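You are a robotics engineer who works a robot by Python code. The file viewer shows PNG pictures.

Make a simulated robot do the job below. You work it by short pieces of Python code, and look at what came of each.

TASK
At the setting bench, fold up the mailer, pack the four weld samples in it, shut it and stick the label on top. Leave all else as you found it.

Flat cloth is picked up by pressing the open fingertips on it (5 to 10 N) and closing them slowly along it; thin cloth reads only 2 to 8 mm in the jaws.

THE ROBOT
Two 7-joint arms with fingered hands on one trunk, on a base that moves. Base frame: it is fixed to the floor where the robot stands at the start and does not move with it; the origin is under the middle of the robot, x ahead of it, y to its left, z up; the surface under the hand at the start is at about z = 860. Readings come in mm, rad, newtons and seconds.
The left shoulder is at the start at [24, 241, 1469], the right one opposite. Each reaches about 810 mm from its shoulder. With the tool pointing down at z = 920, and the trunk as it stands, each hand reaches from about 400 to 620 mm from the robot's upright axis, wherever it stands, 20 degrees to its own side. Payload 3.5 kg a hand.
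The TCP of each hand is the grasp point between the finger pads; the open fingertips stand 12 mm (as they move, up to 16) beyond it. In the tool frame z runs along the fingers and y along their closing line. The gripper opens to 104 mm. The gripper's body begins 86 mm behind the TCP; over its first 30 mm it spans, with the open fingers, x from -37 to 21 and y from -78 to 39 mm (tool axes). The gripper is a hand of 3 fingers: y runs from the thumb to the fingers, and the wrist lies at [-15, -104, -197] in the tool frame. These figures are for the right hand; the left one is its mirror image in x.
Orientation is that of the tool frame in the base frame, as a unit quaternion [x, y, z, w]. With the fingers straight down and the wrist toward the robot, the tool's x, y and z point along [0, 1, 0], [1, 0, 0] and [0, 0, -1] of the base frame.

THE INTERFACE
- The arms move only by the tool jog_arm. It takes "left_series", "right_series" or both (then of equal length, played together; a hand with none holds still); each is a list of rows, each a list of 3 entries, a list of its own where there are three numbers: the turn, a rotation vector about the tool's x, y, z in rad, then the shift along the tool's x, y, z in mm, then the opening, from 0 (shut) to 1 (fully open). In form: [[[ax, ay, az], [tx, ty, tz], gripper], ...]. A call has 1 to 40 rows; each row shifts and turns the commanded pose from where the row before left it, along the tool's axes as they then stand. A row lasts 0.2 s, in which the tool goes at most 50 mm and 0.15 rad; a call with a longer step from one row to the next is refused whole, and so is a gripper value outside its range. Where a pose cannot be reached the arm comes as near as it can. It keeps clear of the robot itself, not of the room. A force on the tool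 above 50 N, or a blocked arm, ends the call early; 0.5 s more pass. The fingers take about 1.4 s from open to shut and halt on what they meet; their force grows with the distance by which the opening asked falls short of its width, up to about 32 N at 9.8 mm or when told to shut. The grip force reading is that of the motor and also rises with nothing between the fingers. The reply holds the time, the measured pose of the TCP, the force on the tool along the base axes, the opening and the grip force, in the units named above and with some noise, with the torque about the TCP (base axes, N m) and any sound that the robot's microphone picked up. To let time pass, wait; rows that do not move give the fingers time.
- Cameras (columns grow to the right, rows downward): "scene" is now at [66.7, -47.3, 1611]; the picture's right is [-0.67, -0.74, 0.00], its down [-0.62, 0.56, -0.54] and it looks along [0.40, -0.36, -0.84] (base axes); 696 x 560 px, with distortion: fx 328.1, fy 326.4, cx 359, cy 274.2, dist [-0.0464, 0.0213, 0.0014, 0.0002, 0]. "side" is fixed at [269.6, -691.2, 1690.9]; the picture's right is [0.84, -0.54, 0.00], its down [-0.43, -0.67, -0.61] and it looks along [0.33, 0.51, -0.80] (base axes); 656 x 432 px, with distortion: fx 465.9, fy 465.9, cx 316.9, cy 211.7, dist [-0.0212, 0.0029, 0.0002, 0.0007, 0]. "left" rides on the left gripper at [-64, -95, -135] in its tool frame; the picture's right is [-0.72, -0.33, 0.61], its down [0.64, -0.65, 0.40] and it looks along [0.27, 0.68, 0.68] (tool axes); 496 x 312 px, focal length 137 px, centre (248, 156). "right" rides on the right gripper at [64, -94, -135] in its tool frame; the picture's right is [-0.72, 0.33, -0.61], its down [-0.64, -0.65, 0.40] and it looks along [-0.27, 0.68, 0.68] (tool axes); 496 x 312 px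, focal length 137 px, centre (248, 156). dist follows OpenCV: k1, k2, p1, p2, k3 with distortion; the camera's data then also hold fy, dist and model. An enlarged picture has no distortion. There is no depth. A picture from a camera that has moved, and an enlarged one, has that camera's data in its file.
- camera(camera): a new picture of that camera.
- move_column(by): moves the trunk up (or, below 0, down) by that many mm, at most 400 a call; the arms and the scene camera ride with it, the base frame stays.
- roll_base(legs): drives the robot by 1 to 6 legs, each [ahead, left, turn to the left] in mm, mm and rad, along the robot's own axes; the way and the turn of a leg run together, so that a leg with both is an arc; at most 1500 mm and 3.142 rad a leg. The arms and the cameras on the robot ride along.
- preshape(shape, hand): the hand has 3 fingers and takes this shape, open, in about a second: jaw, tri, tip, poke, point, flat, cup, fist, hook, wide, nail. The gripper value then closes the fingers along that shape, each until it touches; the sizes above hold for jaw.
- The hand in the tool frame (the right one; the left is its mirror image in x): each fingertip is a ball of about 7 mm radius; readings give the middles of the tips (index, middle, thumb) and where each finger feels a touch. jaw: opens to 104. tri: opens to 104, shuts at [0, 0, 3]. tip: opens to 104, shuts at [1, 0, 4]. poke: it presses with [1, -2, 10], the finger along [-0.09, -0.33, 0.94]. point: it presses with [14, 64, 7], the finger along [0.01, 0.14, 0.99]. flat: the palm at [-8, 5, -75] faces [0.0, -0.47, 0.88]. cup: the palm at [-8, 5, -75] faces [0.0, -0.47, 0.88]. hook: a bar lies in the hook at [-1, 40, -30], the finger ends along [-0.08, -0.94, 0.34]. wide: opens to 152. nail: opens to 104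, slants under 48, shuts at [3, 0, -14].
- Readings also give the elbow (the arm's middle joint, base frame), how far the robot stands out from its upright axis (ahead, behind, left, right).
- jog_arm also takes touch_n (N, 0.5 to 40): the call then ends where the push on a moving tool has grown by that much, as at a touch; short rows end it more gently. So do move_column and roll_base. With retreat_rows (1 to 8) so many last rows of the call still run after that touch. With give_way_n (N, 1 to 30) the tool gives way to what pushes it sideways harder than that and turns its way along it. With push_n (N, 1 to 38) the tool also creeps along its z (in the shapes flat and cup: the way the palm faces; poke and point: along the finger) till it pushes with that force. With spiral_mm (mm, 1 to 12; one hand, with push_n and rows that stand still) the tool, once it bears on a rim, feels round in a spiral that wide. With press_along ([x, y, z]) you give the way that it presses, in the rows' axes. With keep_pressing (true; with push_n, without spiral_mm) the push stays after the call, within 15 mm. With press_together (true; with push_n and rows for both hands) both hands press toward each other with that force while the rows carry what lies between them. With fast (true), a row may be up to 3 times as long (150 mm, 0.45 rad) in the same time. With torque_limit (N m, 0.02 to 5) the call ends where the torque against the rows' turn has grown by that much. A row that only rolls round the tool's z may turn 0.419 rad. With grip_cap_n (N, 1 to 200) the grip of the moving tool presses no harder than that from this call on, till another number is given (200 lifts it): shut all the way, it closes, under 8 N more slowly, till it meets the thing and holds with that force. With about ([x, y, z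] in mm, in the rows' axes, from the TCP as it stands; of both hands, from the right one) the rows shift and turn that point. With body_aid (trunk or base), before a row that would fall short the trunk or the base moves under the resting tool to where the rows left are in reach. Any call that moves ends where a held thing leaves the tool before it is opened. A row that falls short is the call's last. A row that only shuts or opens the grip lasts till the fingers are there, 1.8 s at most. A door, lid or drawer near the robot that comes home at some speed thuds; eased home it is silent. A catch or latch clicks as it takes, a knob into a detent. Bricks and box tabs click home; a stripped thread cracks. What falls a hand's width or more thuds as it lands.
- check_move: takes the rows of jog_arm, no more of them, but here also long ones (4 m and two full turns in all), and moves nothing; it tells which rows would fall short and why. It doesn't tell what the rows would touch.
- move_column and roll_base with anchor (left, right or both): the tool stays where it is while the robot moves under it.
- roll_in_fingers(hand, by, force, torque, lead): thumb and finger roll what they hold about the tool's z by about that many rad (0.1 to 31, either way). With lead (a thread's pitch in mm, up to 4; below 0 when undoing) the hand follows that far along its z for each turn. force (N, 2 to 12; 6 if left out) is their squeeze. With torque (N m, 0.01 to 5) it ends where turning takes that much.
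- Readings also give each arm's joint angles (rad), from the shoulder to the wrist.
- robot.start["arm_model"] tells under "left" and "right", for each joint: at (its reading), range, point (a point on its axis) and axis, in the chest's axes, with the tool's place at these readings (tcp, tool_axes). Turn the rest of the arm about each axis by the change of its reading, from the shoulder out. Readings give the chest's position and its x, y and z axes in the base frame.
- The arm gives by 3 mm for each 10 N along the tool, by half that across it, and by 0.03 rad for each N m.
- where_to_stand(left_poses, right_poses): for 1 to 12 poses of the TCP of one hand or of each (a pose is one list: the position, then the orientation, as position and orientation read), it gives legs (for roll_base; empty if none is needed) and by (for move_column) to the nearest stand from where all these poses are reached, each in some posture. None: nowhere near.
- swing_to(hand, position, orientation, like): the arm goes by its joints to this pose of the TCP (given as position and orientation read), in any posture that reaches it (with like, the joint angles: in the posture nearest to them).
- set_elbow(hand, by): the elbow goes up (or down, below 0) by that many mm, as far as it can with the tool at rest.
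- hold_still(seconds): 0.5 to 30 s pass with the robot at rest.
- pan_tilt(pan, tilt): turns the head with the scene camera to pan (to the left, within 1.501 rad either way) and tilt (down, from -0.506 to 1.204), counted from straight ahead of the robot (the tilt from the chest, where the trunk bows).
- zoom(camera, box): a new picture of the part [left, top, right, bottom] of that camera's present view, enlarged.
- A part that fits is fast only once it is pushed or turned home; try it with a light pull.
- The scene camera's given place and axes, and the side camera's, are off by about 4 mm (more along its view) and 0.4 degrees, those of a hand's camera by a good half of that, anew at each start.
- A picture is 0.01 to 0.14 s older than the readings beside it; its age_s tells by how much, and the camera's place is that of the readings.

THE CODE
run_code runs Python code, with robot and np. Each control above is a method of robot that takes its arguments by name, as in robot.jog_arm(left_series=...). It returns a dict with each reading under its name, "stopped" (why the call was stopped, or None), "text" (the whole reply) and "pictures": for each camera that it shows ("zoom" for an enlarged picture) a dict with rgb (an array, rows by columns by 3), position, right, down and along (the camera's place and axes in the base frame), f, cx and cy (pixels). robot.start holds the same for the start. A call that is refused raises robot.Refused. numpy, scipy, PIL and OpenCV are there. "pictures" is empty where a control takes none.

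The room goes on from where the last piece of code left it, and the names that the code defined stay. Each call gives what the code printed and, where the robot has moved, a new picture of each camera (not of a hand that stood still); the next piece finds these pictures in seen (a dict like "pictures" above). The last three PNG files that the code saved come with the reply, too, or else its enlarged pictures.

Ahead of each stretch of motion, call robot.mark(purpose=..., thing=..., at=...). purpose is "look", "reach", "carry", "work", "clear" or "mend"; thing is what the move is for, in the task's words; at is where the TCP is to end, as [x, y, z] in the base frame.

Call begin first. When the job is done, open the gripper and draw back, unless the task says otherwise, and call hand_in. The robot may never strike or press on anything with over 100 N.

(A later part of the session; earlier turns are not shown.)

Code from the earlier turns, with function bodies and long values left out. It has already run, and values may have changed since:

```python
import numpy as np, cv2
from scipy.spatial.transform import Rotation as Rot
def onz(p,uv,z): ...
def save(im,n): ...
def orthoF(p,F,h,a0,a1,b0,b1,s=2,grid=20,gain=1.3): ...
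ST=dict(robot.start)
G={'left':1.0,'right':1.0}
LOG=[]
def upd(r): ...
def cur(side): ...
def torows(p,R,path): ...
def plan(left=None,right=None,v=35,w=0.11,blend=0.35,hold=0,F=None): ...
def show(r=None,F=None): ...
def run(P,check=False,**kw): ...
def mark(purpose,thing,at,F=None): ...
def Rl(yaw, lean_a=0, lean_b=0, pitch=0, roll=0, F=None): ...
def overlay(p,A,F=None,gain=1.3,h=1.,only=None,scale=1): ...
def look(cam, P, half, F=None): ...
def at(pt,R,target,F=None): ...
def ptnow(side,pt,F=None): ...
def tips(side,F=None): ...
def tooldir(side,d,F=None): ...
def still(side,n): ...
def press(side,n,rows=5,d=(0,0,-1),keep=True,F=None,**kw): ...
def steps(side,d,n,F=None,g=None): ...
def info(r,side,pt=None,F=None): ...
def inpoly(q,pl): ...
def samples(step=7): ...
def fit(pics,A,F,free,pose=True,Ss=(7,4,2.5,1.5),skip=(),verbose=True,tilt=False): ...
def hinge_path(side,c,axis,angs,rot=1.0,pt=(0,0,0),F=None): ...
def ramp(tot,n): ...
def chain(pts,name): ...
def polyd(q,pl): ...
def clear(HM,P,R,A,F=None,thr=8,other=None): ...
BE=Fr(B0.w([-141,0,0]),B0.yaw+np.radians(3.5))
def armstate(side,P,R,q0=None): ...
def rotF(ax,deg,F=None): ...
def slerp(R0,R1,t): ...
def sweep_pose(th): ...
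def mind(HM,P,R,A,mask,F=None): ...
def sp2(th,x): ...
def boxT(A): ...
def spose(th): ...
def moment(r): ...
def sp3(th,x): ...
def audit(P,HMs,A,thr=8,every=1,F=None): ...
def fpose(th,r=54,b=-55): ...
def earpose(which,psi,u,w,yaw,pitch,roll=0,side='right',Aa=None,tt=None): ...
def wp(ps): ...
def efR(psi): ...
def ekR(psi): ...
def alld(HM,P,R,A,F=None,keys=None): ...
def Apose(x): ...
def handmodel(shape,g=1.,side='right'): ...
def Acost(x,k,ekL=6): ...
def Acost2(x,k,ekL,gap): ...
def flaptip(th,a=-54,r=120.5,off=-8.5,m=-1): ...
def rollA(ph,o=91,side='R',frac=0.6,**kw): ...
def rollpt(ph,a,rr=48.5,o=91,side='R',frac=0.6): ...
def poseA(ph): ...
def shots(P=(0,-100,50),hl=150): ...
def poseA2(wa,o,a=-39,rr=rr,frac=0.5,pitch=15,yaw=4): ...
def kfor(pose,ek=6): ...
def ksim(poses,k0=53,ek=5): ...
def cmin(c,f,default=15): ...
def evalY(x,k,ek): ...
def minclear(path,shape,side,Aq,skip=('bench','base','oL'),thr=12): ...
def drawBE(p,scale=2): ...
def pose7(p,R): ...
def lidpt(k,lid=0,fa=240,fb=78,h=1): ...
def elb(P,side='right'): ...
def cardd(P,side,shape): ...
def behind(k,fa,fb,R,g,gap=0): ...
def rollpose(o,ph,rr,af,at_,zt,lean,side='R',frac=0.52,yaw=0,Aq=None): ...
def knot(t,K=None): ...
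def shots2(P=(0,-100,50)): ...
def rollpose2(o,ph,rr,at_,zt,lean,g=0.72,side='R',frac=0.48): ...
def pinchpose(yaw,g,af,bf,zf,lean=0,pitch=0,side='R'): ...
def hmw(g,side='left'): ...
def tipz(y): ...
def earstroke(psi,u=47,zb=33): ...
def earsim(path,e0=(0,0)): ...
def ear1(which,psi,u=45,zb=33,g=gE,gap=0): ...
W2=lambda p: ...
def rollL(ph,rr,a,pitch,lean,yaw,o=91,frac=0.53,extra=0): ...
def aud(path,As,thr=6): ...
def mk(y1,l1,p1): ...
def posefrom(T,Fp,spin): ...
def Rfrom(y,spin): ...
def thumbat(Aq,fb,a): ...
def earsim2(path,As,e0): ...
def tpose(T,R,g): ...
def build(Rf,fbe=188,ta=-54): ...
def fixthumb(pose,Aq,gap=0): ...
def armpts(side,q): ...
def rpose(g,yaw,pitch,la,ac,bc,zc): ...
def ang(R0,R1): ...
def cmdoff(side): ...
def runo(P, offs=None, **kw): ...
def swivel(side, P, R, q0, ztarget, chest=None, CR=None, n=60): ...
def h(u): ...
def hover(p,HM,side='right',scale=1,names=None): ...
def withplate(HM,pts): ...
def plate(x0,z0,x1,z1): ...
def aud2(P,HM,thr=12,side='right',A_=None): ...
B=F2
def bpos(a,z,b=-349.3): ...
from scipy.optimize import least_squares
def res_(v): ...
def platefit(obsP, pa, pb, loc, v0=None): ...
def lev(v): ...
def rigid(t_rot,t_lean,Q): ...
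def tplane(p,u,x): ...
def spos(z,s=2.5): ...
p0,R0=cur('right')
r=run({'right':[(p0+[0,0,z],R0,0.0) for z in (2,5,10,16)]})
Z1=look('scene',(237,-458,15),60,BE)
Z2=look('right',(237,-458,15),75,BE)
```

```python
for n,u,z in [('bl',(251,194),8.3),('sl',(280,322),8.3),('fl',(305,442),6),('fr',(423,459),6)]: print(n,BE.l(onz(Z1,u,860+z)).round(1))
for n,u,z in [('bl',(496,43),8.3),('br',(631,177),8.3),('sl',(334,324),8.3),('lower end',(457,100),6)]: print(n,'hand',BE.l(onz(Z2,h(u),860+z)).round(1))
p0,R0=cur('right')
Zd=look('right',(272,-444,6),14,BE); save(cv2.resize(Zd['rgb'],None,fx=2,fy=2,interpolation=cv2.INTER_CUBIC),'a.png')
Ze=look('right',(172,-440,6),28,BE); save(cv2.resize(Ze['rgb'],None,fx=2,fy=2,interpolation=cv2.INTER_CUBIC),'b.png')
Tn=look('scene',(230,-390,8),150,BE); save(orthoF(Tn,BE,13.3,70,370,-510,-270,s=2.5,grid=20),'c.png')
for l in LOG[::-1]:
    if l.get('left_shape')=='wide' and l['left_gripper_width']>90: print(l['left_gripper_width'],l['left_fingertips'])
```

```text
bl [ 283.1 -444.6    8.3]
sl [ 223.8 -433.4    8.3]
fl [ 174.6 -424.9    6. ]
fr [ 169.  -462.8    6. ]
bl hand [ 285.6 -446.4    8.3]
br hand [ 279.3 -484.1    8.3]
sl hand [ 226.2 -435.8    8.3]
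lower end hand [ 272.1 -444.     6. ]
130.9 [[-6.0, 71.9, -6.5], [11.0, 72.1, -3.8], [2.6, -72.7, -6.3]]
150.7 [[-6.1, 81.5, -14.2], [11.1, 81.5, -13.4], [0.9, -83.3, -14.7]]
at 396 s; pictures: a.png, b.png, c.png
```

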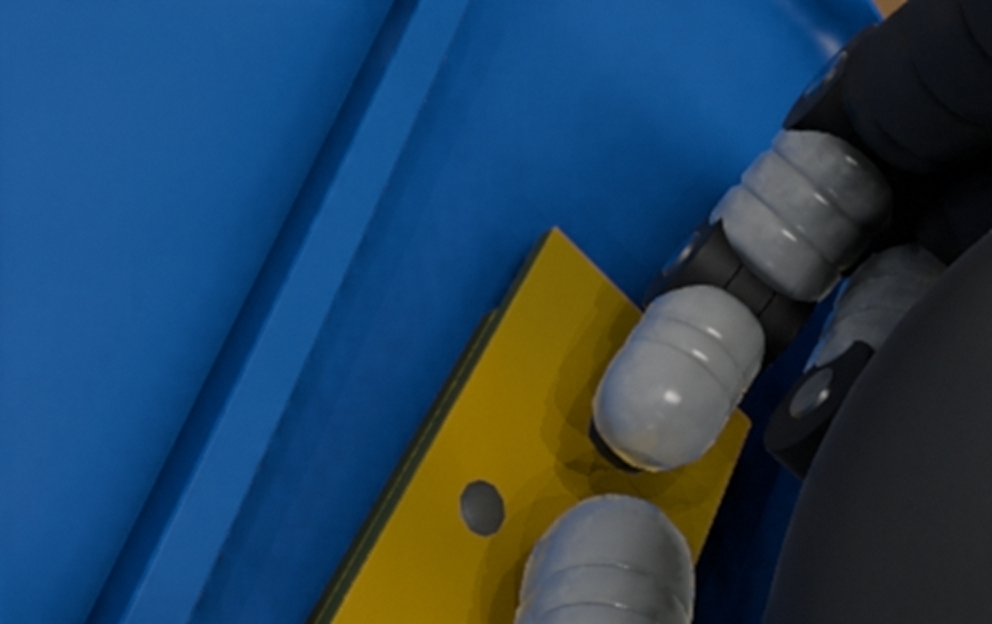

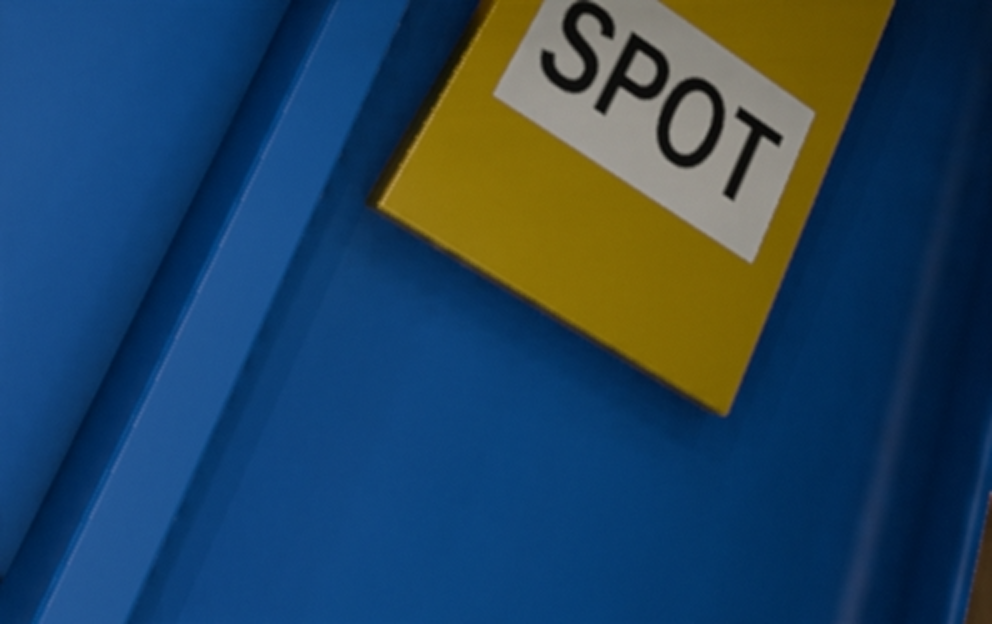

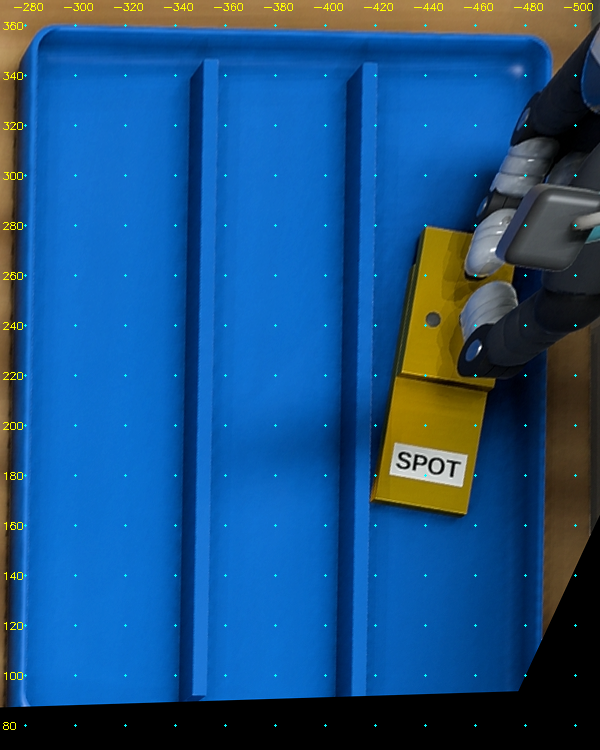

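```python
yaw0=-10.2; axS=np.array([np.cos(np.radians(yaw0)),np.sin(np.radians(yaw0)),0]); latS=np.array([-axS[1],axS[0],0])
Eb=np.array([281.2,-464.3,0]); gW=0.697; yW=7+76*gW
FP=np.array([-2.5,yW-0.5,3.3])   # midpoint of the finger balls
def wpose(yaw,pitch,E,z,lean=0):
    R=Rl(yaw,0,0,pitch,F=BE)
    if lean: R=R@Rot.from_euler('y',lean,degrees=True).as_matrix()
    return BE.w(at(FP,R,E+[0,0,z],BE)),R
Ef=Eb-axS*1.5-latS*1.5
for ln in (-3,3):
    p,R=wpose(yaw0,-2.2,Ef,17,ln); print(ln,BE.l(p+R@np.array([-15,-104,-197.])).round(0),BE.l(p+R@np.array([6,yW,3.5])).round(1),BE.l(p+R@np.array([-11,yW,3.5])).round(1),BE.l(p+R@np.array([0,-yW,2.5])).round(1))
path=[wpose(yaw0,-2.2,Ef,35),wpose(yaw0,-2.2,Ef,15),wpose(yaw0,-13,Ef,15)]+[wpose(yaw0-(90+yaw0)*t,-13,Ef+np.array([-25*t,15*t*t,0]),15) for t in (.25,.5,.75,1)]+[wpose(-90,5,Ef+[-25,15,0],25)]
q=ST['right_joint angles']; HMw=handmodel('jaw',1.0)
for p,R in path:
    q,e,el=armstate('right',p,R,q); pts=BE.l(p+HMw[0]@R.T); j=np.argmin(pts[:,1]-HMw[1])
    print(BE.l(p).round(0),round(e),q.round(2),BE.l(B.w(el)).round(0),HMw[2][j],round(pts[j,1]-HMw[1][j]))
print(robot.check_move(right_series=torows(*cur('right'),[(p,R,0.0) for p,R in path]))['text'])
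```

```text
-3 [ 126. -440.  224.] [ 281.4 -457.3   16.3] [ 278.5 -474.    17.2] [ 162.5 -441.9   22.3]
3 [ 122. -461.  222.] [ 281.5 -457.2   17.2] [ 278.4 -473.9   16.3] [ 162.5 -442.    22.5]
[ 222. -453.   41.] 0 [ 0.31  0.69  0.05  1.46  0.61 -1.15  0.11] [-152. -410.  213.] wrist -500
[ 222. -453.   21.] 0 [ 0.3   0.67  0.04  1.41  0.6  -1.1   0.09] [-152. -405.  208.] wrist -500
[ 224. -453.   32.] 0 [ 0.5   0.69 -0.06  1.25  0.63 -1.3   0.05] [-110. -405.  230.] wrist -508
[ 225. -434.   32.] 0 [ 0.49  0.61 -0.06  1.34  0.41 -1.4   0.47] [-109. -387.  216.] middle -487
[ 232. -416.   32.] 0 [ 0.53  0.52 -0.07  1.34  0.2  -1.52  0.82] [ -93. -362.  208.] middle -485
[ 244. -402.   32.] 0 [ 0.62  0.42 -0.08  1.25  0.02 -1.63  1.13] [ -67. -334.  210.] middle -479
[ 257. -393.   32.] 0 [ 0.75  0.32 -0.06  1.06 -0.13 -1.7   1.43] [ -36. -307.  225.] middle -470
[ 257. -391.   23.] 0 [ 0.73  0.27 -0.25  1.04 -0.37 -1.69  1.59] [ -38. -287.  216.] middle -461
every row is in reach
right fingertips at the last pose, as now bent (base frame): [[495.0, -790.0, 896.0], [485.0, -777.0, 929.0], [499.0, -770.0, 896.0]]
at 396 s; pictures: scene, right, side
```

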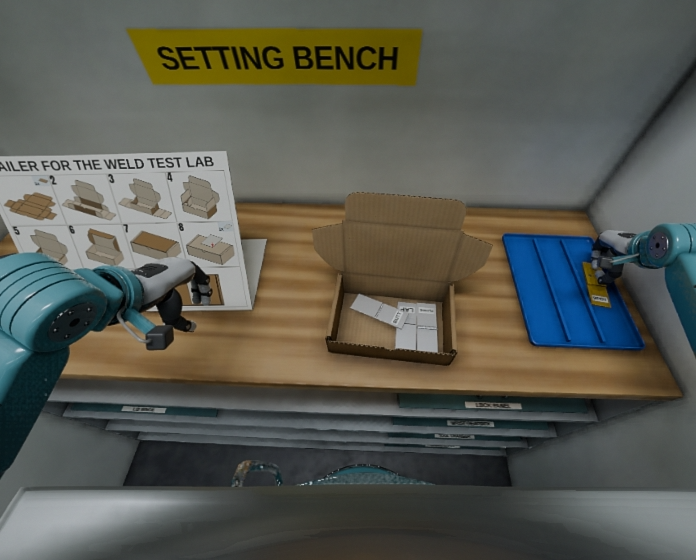

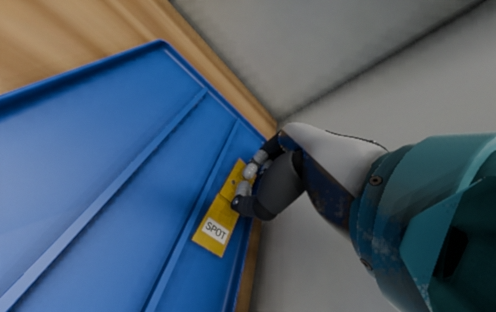

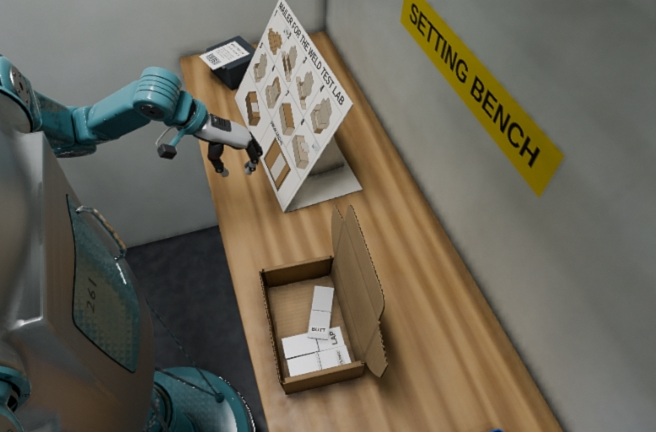

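```python
mark('mend','SPOT weld sample',BE.l(wpose(yaw0,-2.2,Ef,17,-3)[0]),BE)
r=upd(robot.preshape(shape='wide',hand='right')); G['right']=1.0; print(ST['right_gripper_width'],tips('right',BE))
pA,RA=wpose(yaw0,-2.2,Ef,30,-3); pB,_=wpose(yaw0,-2.2,Ef,21,-3)
P=plan(right=[(BE.l(pA),RA,0.76),(BE.l(pB),RA,gW)],v=18,F=BE)
for p,R,g_ in P['right']:
    y=7+76*g_; z=3-max(0,y-60)*0.75; print(BE.l(p+R@np.array([0,y,z])).round(1),BE.l(p+R@np.array([0,-y,z])).round(1))
r=run(P,grip_cap_n=4); show(r,BE); print(ST['right_fingertips'],tips('right',BE))
Z1=look('scene',(227,-455,15),70,BE); save(Z1['rgb'],'a.png')
Z2=look('right',(222,-455,10),90,BE); save(cv2.resize(Z2['rgb'],None,fx=2,fy=2,interpolation=cv2.INTER_CUBIC),'b.png')
```

```text
147.0 [[ 326.  -466.1   26.7]
 [ 327.8 -481.3   28.3]
 [ 169.  -442.9   30.5]]
[ 312.3 -467.8   31.2] [ 163.8 -441.9   34.7]
[ 293.1 -465.    32.8] [ 159.6 -441.2   37.5]
[ 280.4 -463.1   21.1] [ 162.4 -441.9   25.8]
left [ 63.7 291.5 135.3] F [ 0.   0.3 -0.1] w 31.5 gf 0.1 elb [-235.  447.  190.] q [ 0.05  0.66 -0.09  2.48  0.49 -1.63  0.47]
right [ 222.5 -453.5   25.9] F [-0.4 -0.1 -0.1] w 116.4 gf 3.3 elb [-151. -406.  210.] q [ 0.31  0.68  0.02  1.44  0.55 -1.12  0.11]
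[[6.0, 60.1, 1.9], [-11.4, 60.6, 3.0], [-0.3, -65.2, -0.4]] [[ 282.6 -458.    21.6]
 [ 280.1 -475.3   21.3]
 [ 158.3 -442.6   28.6]]
at 398 s; pictures: scene, right, side, a.png, b.png
```

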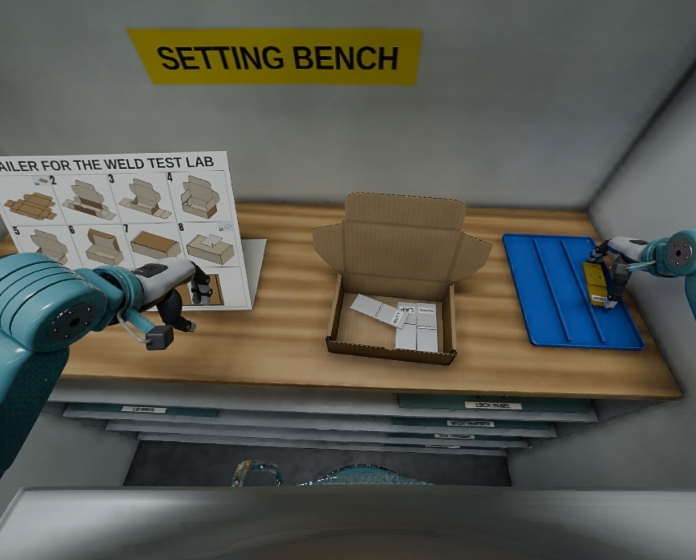

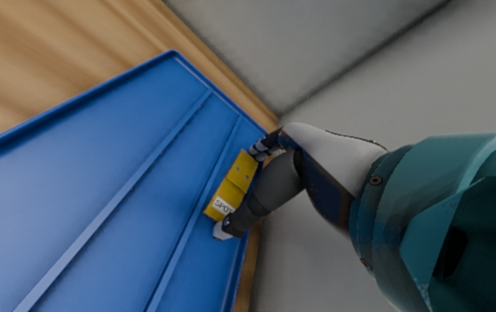

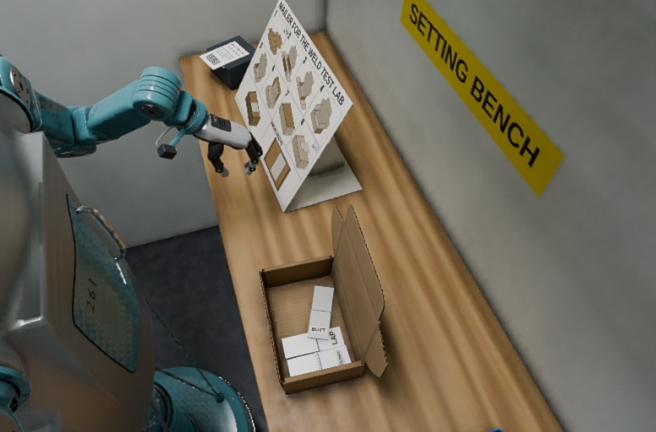

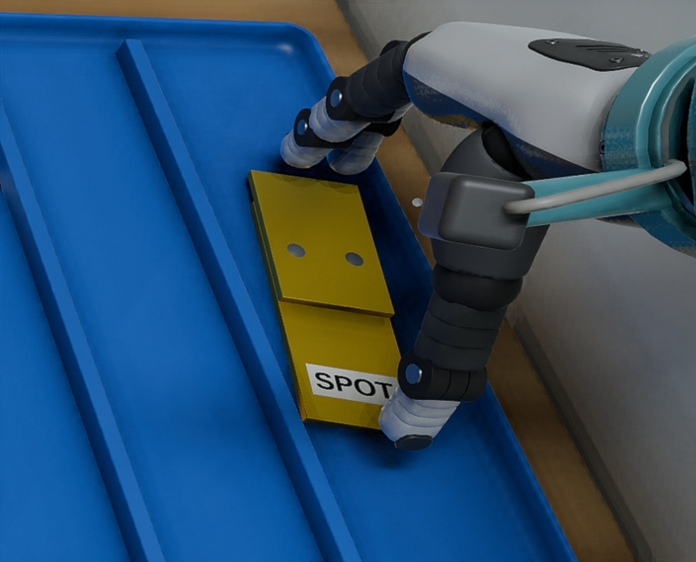

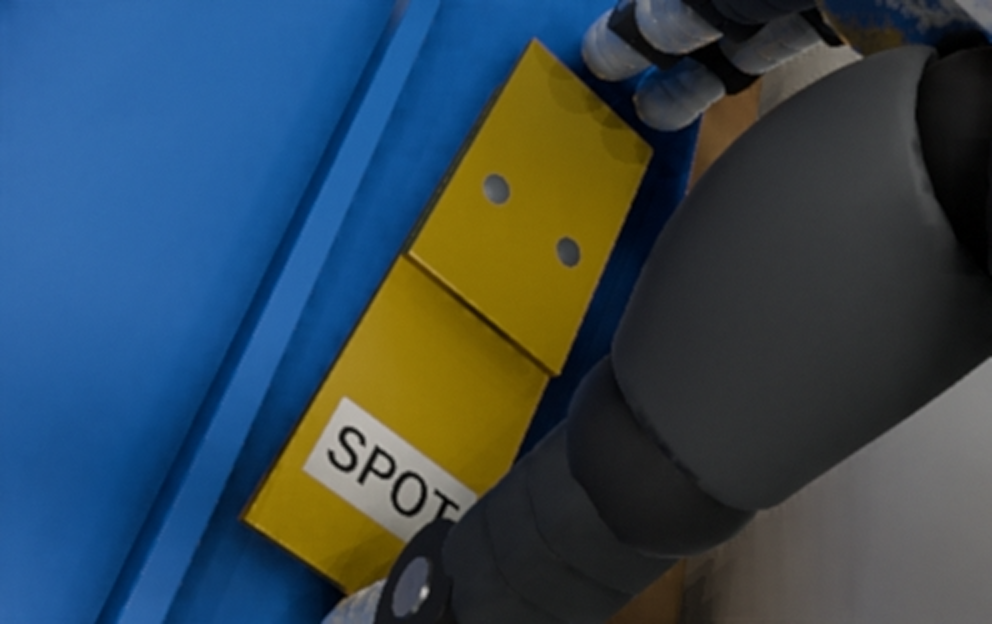

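```python
r=upd(robot.hold_still(seconds=0.5)); print(ST['right_gripper_width'],ST['right_grip_force'],ST['right_fingertips']); T_=tips('right',BE); print(T_)
sv=(T_-Eb)@axS; print('s from back end',sv.round(1),'lat',((T_-Eb)@latS).round(1))
d=-axS*(sv[:2].mean()+2.0)+latS*(-1.0-((T_-Eb)@latS)[:2].mean())
if -123<sv[2]-(sv[:2].mean()+2.0)<-118.5 or True:
    rows=[[[0,0,0],tooldir('right',d+[0,0,-2.5],BE),gW]]+still('right',6)
    r=upd(robot.jog_arm(right_series=rows,push_n=8,press_along=tooldir('right',(0,0,-1),BE),keep_pressing=True)); show(r,BE); info(r,'right',F=BE)
    for t in r.get('right_touch') or []:
        if t is not None: print(ptnow('right',t,BE).round(1),((ptnow('right',t,BE)-Eb)@axS).round(1))
Z1=look('scene',(227,-455,15),70,BE); save(Z1['rgb'],'a.png')
Z2=look('right',(215,-455,10),95,BE); save(cv2.resize(Z2['rgb'],None,fx=2,fy=2,interpolation=cv2.INTER_CUBIC),'b.png')
```

```text
108.2 2.3 [[6.5, 58.0, 2.8], [-11.4, 58.4, 2.8], [0.0, -59.4, 0.5]]
[[ 281.  -456.3   20. ]
 [ 278.3 -474.    20.8]
 [ 164.4 -442.4   26.7]]
s from back end [  -1.6   -1.1 -118.8] lat [  7.8 -10.1   0.9]
   left_mean force: [-0.1, -0.04, -0.37]
   right_mean force: [0.18, -0.26, 4.08]
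   right_touch: [[6.2, 53.7, 3.9], [-7.2, 63.5, 11.3], -]
left [ 63.3 291.8 135.3] F [-0.7 -0.1  0. ] w 31.5 gf 0.1 elb [-235.  447.  190.] q [ 0.05  0.66 -0.09  2.48  0.49 -1.63  0.47]
right [ 222.5 -455.6   14.8] F [-0.2 -0.1  6.6] w 105.3 gf 0.2 elb [-153. -405.  204.] q [ 0.3   0.66  0.02  1.42  0.53 -1.07  0.1 ]
right tips [[282.1, -460.8, 11.4], [280.3, -477.4, 10.2], [162.6, -445.5, 14.2]] touch [[6.2, 53.7, 3.9], [-7.2, 63.5, 11.3], None] meanF [ 0.24 -0.2   4.08] 
[ 276.3 -459.2    9.5] -5.7
[ 283.4 -474.4    2.6] 4.0
at 400 s; pictures: scene, right, side, a.png, b.png
```

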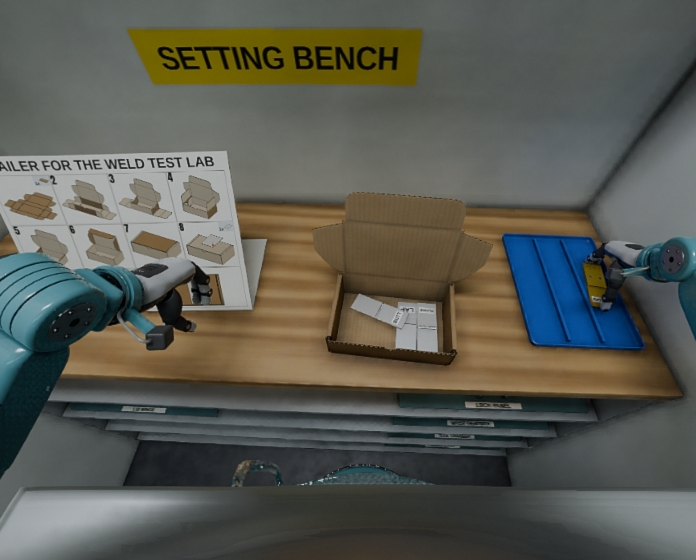

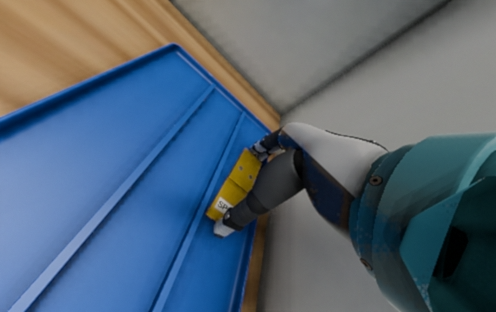

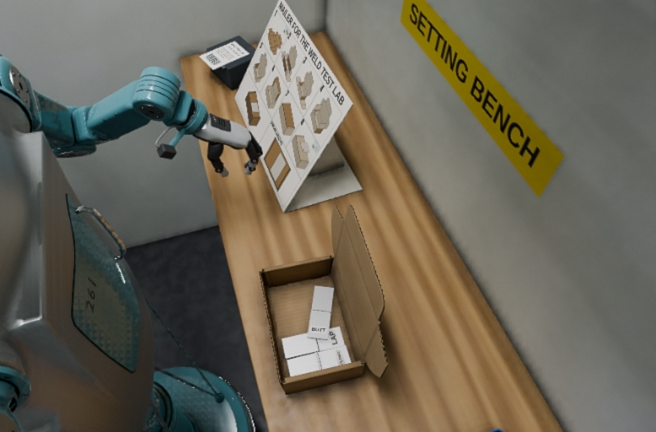

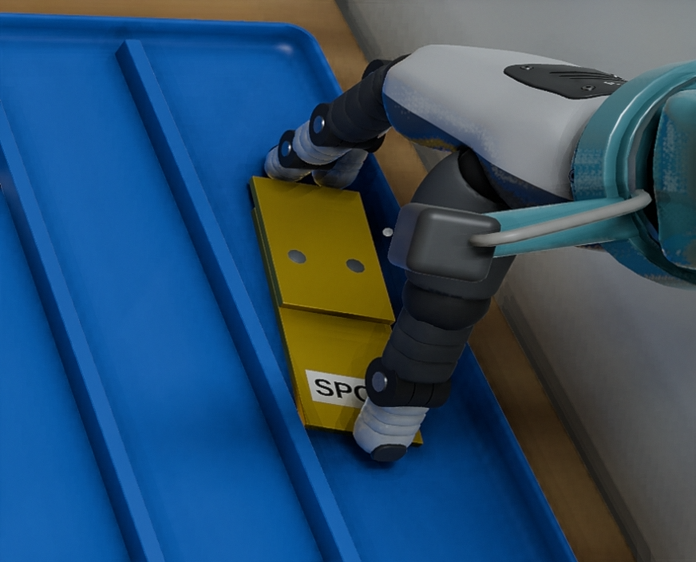

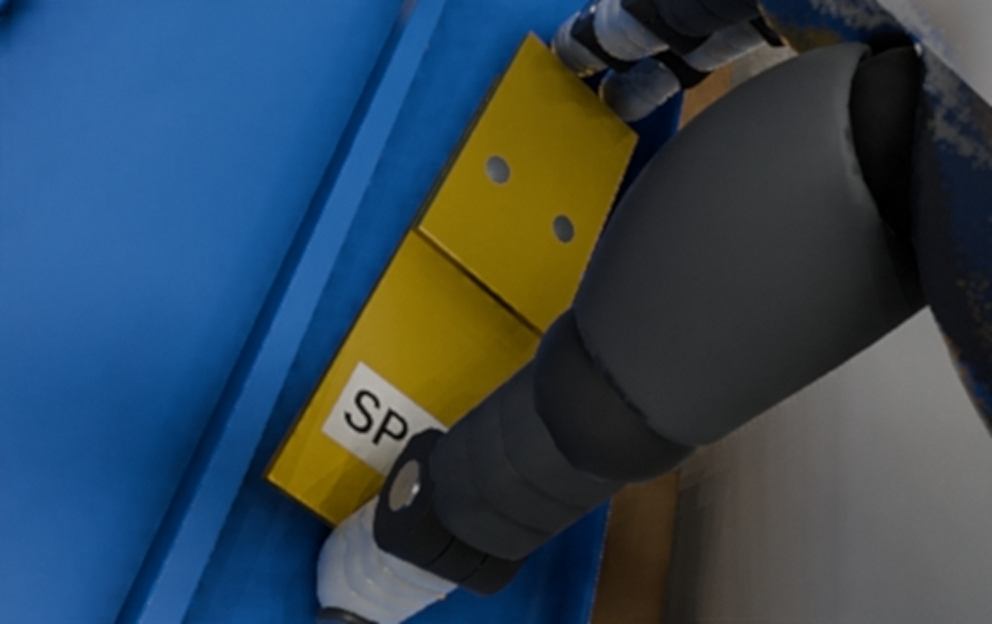

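```python
Eb=Eb-axS*5.7; gW=0.66; yW=7+76*gW; FP=np.array([-2.5,yW-0.7,3.0])
Ef=Eb-axS*6.0-latS*1.0
off=cmdoff('right'); print(off)
pA,RA=wpose(yaw0,-2.2,Eb+axS*5,20,-3); pB,_=wpose(yaw0,-2.2,Ef+axS*3,23,-3); pC,_=wpose(yaw0,-2.2,Ef,21,-3); pD,_=wpose(yaw0,-2.2,Ef,19.5,-3)
mark('mend','SPOT weld sample',BE.l(pD),BE)
r=runo({'right':[(pA,RA,0.697),(pB,RA,0.675),(pC,RA,gW),(pD,RA,gW)]},{'right':np.array([0,0,off[2]])},grip_cap_n=200); show(r,BE)
T_=tips('right',BE); print(T_,ST['right_fingertips'],'s',((T_-Eb)@axS).round(1),'lat',((T_-Eb)@latS).round(1))
Z1=look('scene',(222,-455,15),70,BE); save(Z1['rgb'],'a.png')
Z2=look('right',(265,-460,10),40,BE); save(cv2.resize(Z2['rgb'],None,fx=2,fy=2,interpolation=cv2.INTER_CUBIC),'b.png')
```

```text
[ 0.5019  2.7633 -3.9495]
left [ 63.7 291.5 135.4] F [-0.2 -0.1 -0.2] w 31.5 gf 0.1 elb [-235.  447.  190.] q [ 0.05  0.66 -0.09  2.48  0.49 -1.63  0.47]
right [ 213.9 -448.6   25. ] F [0.5 0.6 0.5] w 102.4 gf 0.1 elb [-153. -407.  209.] q [ 0.29  0.68  0.02  1.47  0.54 -1.15  0.13]
[[ 271.2 -452.3   18.5]
 [ 268.  -469.2   18.1]
 [ 156.2 -437.9   26.8]] [[6.6, 57.3, 3.0], [-10.5, 57.2, 4.3], [0.4, -58.7, 1.4]] s [  -6.3   -6.4 -122. ] lat [10.  -7.2  3.8]
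at 401 s; pictures: scene, right, side, a.png, b.png
```

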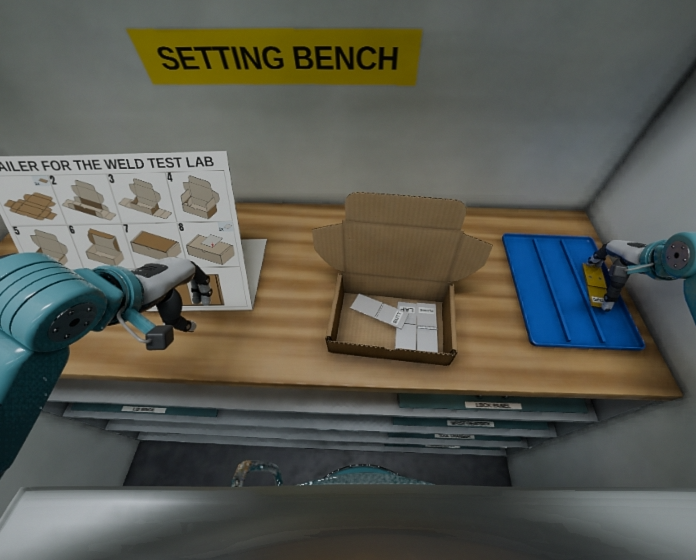

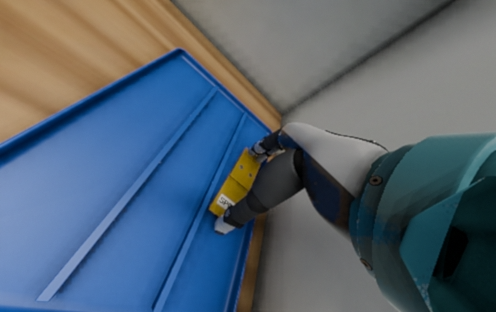

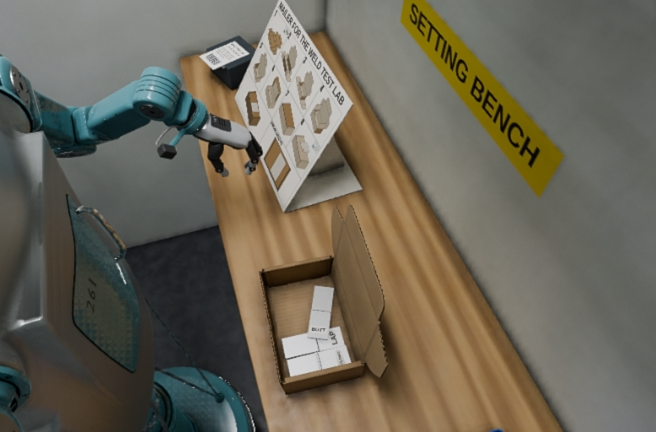

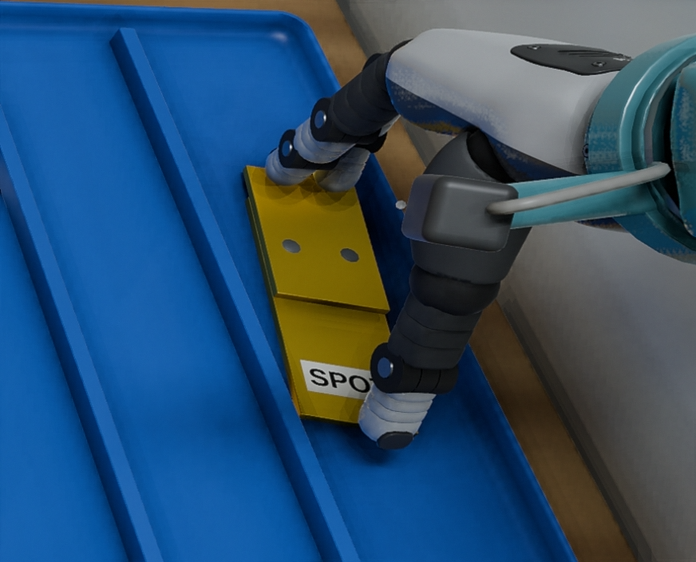

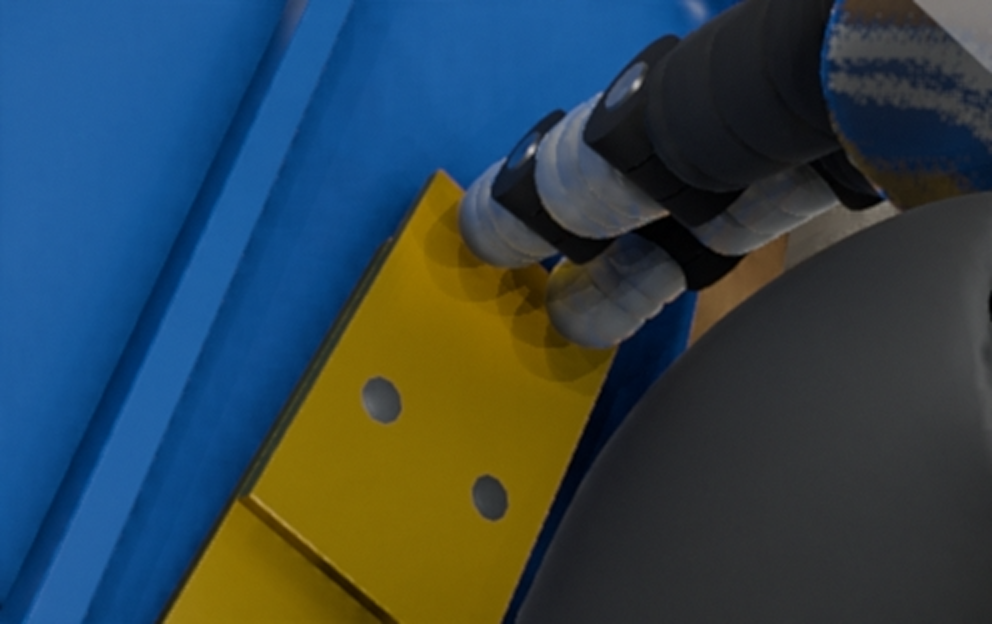

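```python
rows=[[[0,0,0],tooldir('right',-latS*1.5+axS*0.5+[0,0,-1],BE),gW]]+still('right',8)
r=upd(robot.jog_arm(right_series=rows,push_n=8,press_along=tooldir('right',(0,0,-1),BE),keep_pressing=True)); show(r,BE); info(r,'right',F=BE)
T_=tips('right',BE); print('s',((T_-Eb)@axS).round(1),'lat',((T_-Eb)@latS).round(1))
for t in r.get('right_touch') or []:
    if t is not None: print(ptnow('right',t,BE).round(1),((ptnow('right',t,BE)-Eb)@axS).round(1))
Z1=look('scene',(222,-455,15),70,BE); save(Z1['rgb'],'a.png')
Z2=look('right',(205,-455,15),100,BE); save(cv2.resize(Z2['rgb'],None,fx=2,fy=2,interpolation=cv2.INTER_CUBIC),'b.png')
```

```text
left_mean force: [-0.04, 0.05, 0.02]
   right_mean force: [0.22, 0.13, 5.89]
   right_touch: [[6.7, 54.6, 9.0], [-7.1, 61.8, 10.0], [0.6, -47.6, -7.5]]
left [ 63.4 291.8 135.3] F [ 0.4 -1.5  0.3] w 31.5 gf 0.0 elb [-235.  447.  190.] q [ 0.05  0.66 -0.09  2.48  0.49 -1.63  0.47]
right [ 217.3 -449.7   19.9] F [ 0.9 -1.   6.7] w 99.2 gf 6.5 elb [-158. -404.  206.] q [ 0.28  0.67  0.02  1.46  0.53 -1.11  0.12]
right tips [[273.0, -454.0, 12.8], [273.8, -471.1, 15.3], [161.3, -439.1, 20.5]] touch [[6.7, 54.6, 9.0], [-7.1, 61.8, 10.0], [0.6, -47.6, -7.5]] meanF [0.18 0.18 5.89] 
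s [  -4.2   -0.4 -116.8] lat [ 8.7 -8.   3.6]
[ 271.8 -453.     8.4] -5.6
[ 276.5 -467.9    7.9] 1.7
[ 171.  -440.5   29.2] -107.0
at 403 s; pictures: scene, right, side, a.png, b.png
```

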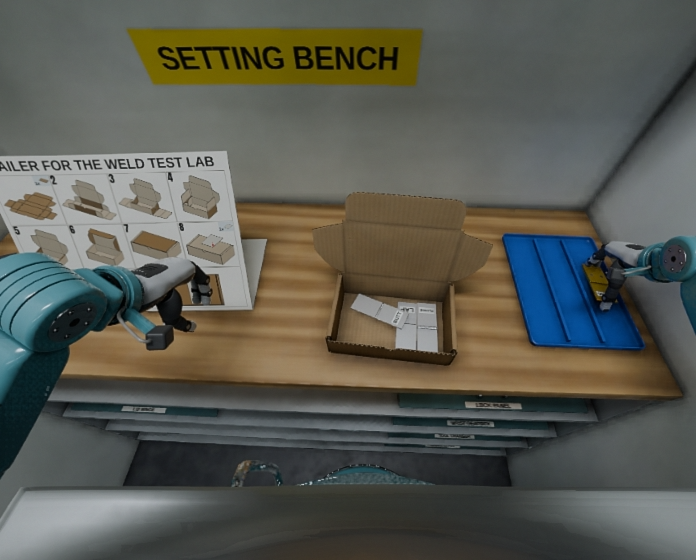

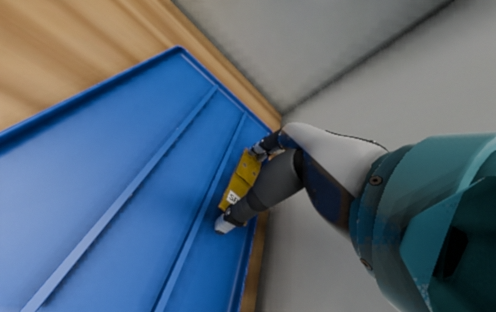

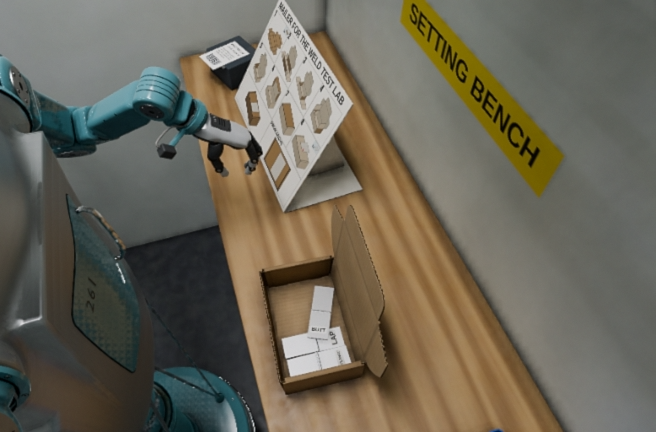

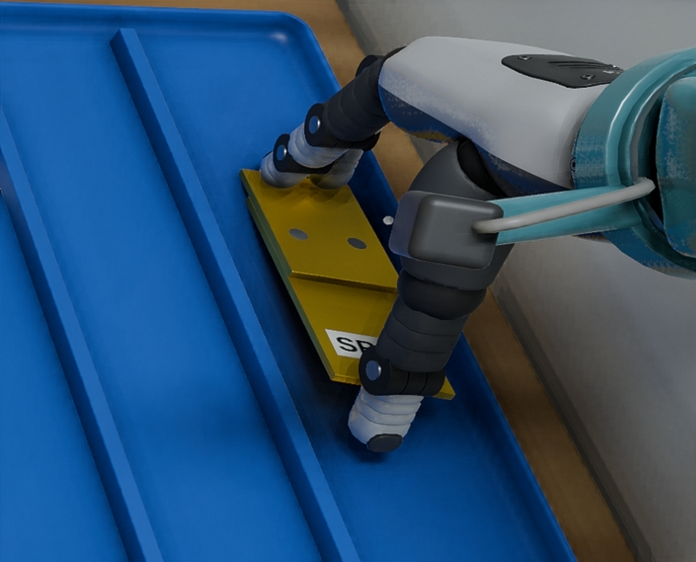

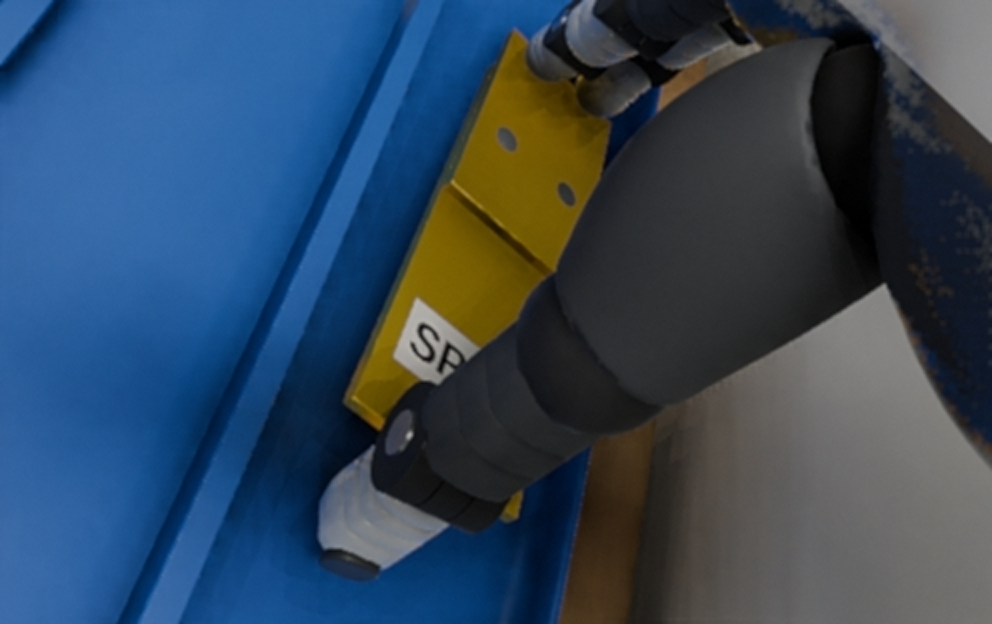

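```python
p0,R0=cur('right'); Q=BE.w(Eb+[0,0,3.5]); latW=BE.R@latS
def rotQ(tilt,yaw,sh=(0,0,0),p0=None,R0=None):
    M=Rot.from_euler('z',yaw,degrees=True).as_matrix()@Rot.from_rotvec(latW*np.radians(tilt)).as_matrix()
    return Q+BE.R@np.array(sh,float)+M@(p0-Q),M@R0
path=[rotQ(t,y,p0=p0,R0=R0)+(0.639,) for t,y in ((0,0),(2.5,0),(6,-1.5),(9,-4),(10.5,-6))]
print([BE.l(p+R@np.array([0,-48,-7.5])).round(0).tolist() for p,R,g_ in path], BE.l(path[-1][0]+path[-1][1]@np.array([-15,-104,-197.])).round(0))
mark('mend','SPOT weld sample',BE.l(path[-1][0]),BE)
r=run({'right':path},push_n=7,press_along=tooldir('right',(0,0,-1),BE),keep_pressing=True); show(r,BE); info(r,'right',F=BE)
for t in r.get('right_touch') or []:
    if t is not None: print(ptnow('right',t,BE).round(1),((ptnow('right',t,BE)-Eb)@axS).round(1))
Z1=look('scene',(222,-450,20),75,BE); save(Z1['rgb'],'a.png')
Z2=look('right',(205,-450,25),100,BE); save(cv2.resize(Z2['rgb'],None,fx=2,fy=2,interpolation=cv2.INTER_CUBIC),'b.png')
```

```text
[[170.0, -441.0, 29.0], [172.0, -441.0, 34.0], [174.0, -439.0, 40.0], [177.0, -435.0, 46.0], [180.0, -432.0, 48.0]] [ 166. -433.  246.]
STOPPED: stopped in row 5 (right hand): the held thing left the tool; the commanded pose is now the measured one
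   right_touch: [[6.9, 56.3, 10.7], [-10.6, 56.6, 10.4], -]
left [ 63.3 291.6 135.4] F [ 0.6  0.3 -0.3] w 31.5 gf 0.1 elb [-235.  447.  190.] q [ 0.05  0.66 -0.09  2.48  0.49 -1.63  0.47]
right [ 223.7 -445.9   30.6] F [0.6 0.2 4. ] w 96.5 gf 0.0 elb [-116. -399.  220.] q [ 0.46  0.66 -0.05  1.34  0.5  -1.31  0.18]
right tips [[277.0, -455.0, 15.1], [271.8, -471.3, 16.6], [169.6, -430.2, 39.9]] touch [[6.9, 56.3, 10.7], [-10.6, 56.6, 10.4], None] meanF None 
[ 276.6 -454.     9. ] -0.7
[ 272.4 -470.9   10.1] -1.8
at 405 s; pictures: scene, right, side, a.png, b.png
```

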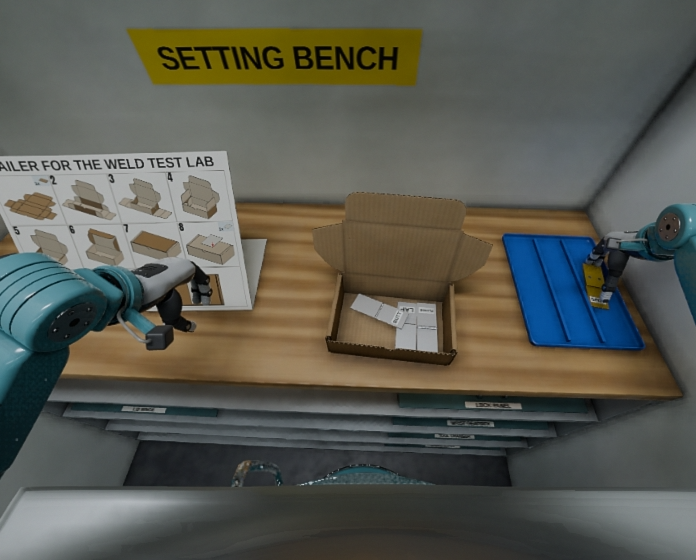

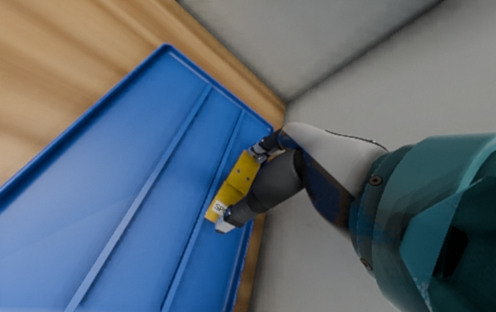

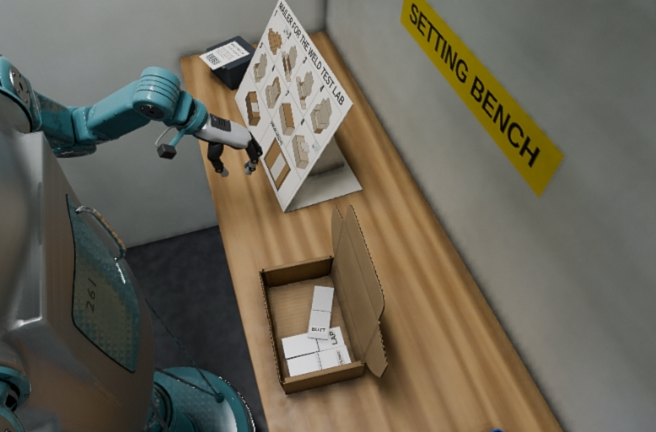

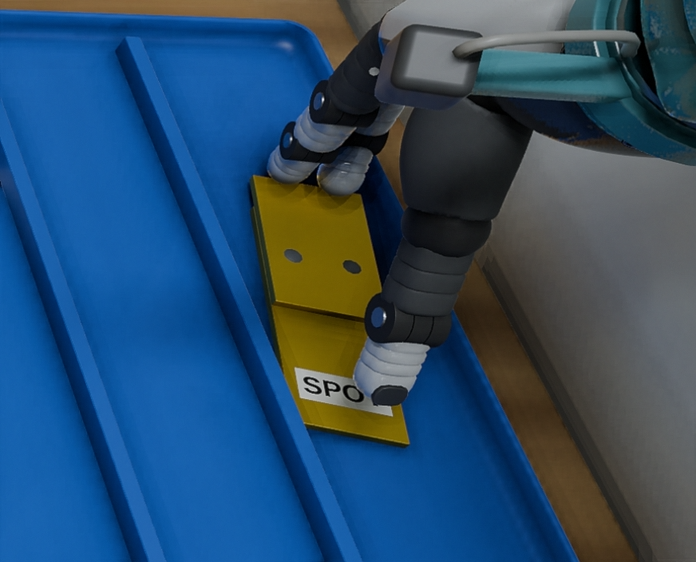

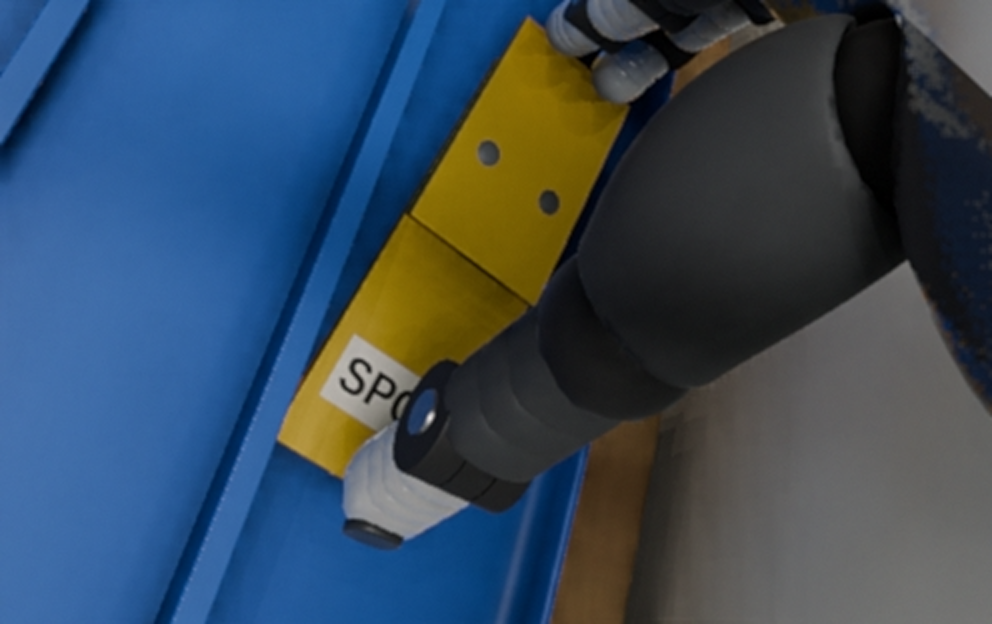

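```python
M_={}
for n,u,z in [('bl',(253,175),9.3),('sl',(273,304),9.3),('fr',(409,443),6.3)]: M_[n]=BE.l(onz(Z1,u,860+z)); print(n,M_[n].round(1))
for n,u,z in [('bl',(529,17),9.3),('br',(632,105),9.3),('sl',(412,213),9.3),('fl',(279,441),6.3)]: M_['h'+n]=BE.l(onz(Z2,h(u),860+z)); print(n,'hand',M_['h'+n].round(1))
d=M_['bl']-M_['sl']; print(np.degrees(np.arctan2(d[1],d[0]))); d=M_['hbl']-M_['hfl']; print(np.degrees(np.arctan2(d[1],d[0])))
print(tips('right',BE))
```

```text
bl [ 278.5 -443.3    9.3]
sl [ 219.1 -428.8    9.3]
fr [ 164.2 -456.1    6.3]
bl hand [ 279.2 -445.5    9.3]
br hand [ 271.9 -482.8    9.3]
sl hand [ 221.3 -432.3    9.3]
fl hand [ 171.9 -422.6    6.3]
-13.762035404950712
-12.014285002951809
[[ 277.  -455.    15.1]
 [ 271.8 -471.3   16.6]
 [ 169.6 -430.2   39.9]]
at 405 s; pictures: none, as the robot has not moved
```

```python
yawS=-12.8; axS=np.array([np.cos(np.radians(yawS)),np.sin(np.radians(yawS)),0]); latS=np.array([-axS[1],axS[0],0]); Eb=np.array([274.0,-462.7,0])
gW=0.585; yW=7+76*gW-0.3; It=np.array([6,yW,3.5]); Tt=np.array([0,-yW,2.0])
def twopt(Ipos,Tdir_target,lean):
    def f(v):
        R=BE.R.T@Rl(v[0],0,0,v[1],F=BE)@Rot.from_euler('y',-lean,degrees=True).as_matrix(); d=R@(Tt-It); t=np.array(Tdir_target)-Ipos
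        return d/np.linalg.norm(d)-t/np.linalg.norm(t)
    v=least_squares(f,[0,-5]).x; R=Rl(v[0],0,0,v[1],F=BE)@Rot.from_euler('y',-lean,degrees=True).as_matrix()
    return BE.w(at(It,R,Ipos,BE)),R,v
I0=Eb-axS*6.5+latS*7+[0,0,15.1]; T0=Eb-axS*101-latS*31.5+[0,0,24.8]
pP,RP_,v=twopt(I0,T0,13); print(v,BE.l(pP).round(1),'wrist',BE.l(pP+RP_@np.array([-15,-104,-197.])).round(0),'thumb',BE.l(pP+RP_@Tt).round(1),'middle',BE.l(pP+RP_@np.array([-11,yW,4])).round(1))
p0,R0=cur('right')
def ipose(t,z):
    R=slerp(R0,RP_,t); Inow=BE.l(p0+R0@np.array([6,55.5,3.])); Ip=Inow+(I0-Inow)*min(1,t*1.5); Ip[2]=z
    g_=0.639+(gW-0.639)*t; return (BE.w(at([6,7+76*g_-.3,3.5],R,Ip,BE)),R,g_)
path=[ipose(0.03,20),ipose(.2,23),ipose(.42,23),ipose(.64,22.5),ipose(.86,21.5),ipose(1,19.5)]
q=ST['right_joint angles']
for p,R,g_ in path:
    q,e,el=armstate('right',p,R,q); print(round(e),BE.l(B.w(el)).round(0),'wrist',BE.l(p+R@np.array([-15,-104,-197.])).round(0),'thumb',BE.l(p+R@np.array([0,-7-76*g_,2])).round(1))
```

```text
[ 6.2718 -3.8642] [ 219.3 -465.    23.3] wrist [ 126. -445.  225.] thumb [ 168.5 -471.    24.8] middle [ 271.3 -471.    18.4]
0 [-117. -400.  218.] wrist [ 160. -433.  248.] thumb [ 170.6 -432.6   42.5]
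0 [-125. -405.  219.] wrist [ 153. -434.  248.] thumb [ 168.2 -439.5   42.6]
0 [-134. -410.  219.] wrist [ 144. -437.  244.] thumb [ 166.  -448.3   39.3]
0 [-143. -416.  219.] wrist [ 135. -439.  239.] thumb [ 164.7 -457.1   36. ]
0 [-150. -421.  221.] wrist [ 129. -443.  234.] thumb [ 166.5 -465.7   32.5]
0 [-153. -423.  222.] wrist [ 126. -445.  230.] thumb [ 168.2 -471.1   29.2]
at 405 s; pictures: none, as the robot has not moved
```

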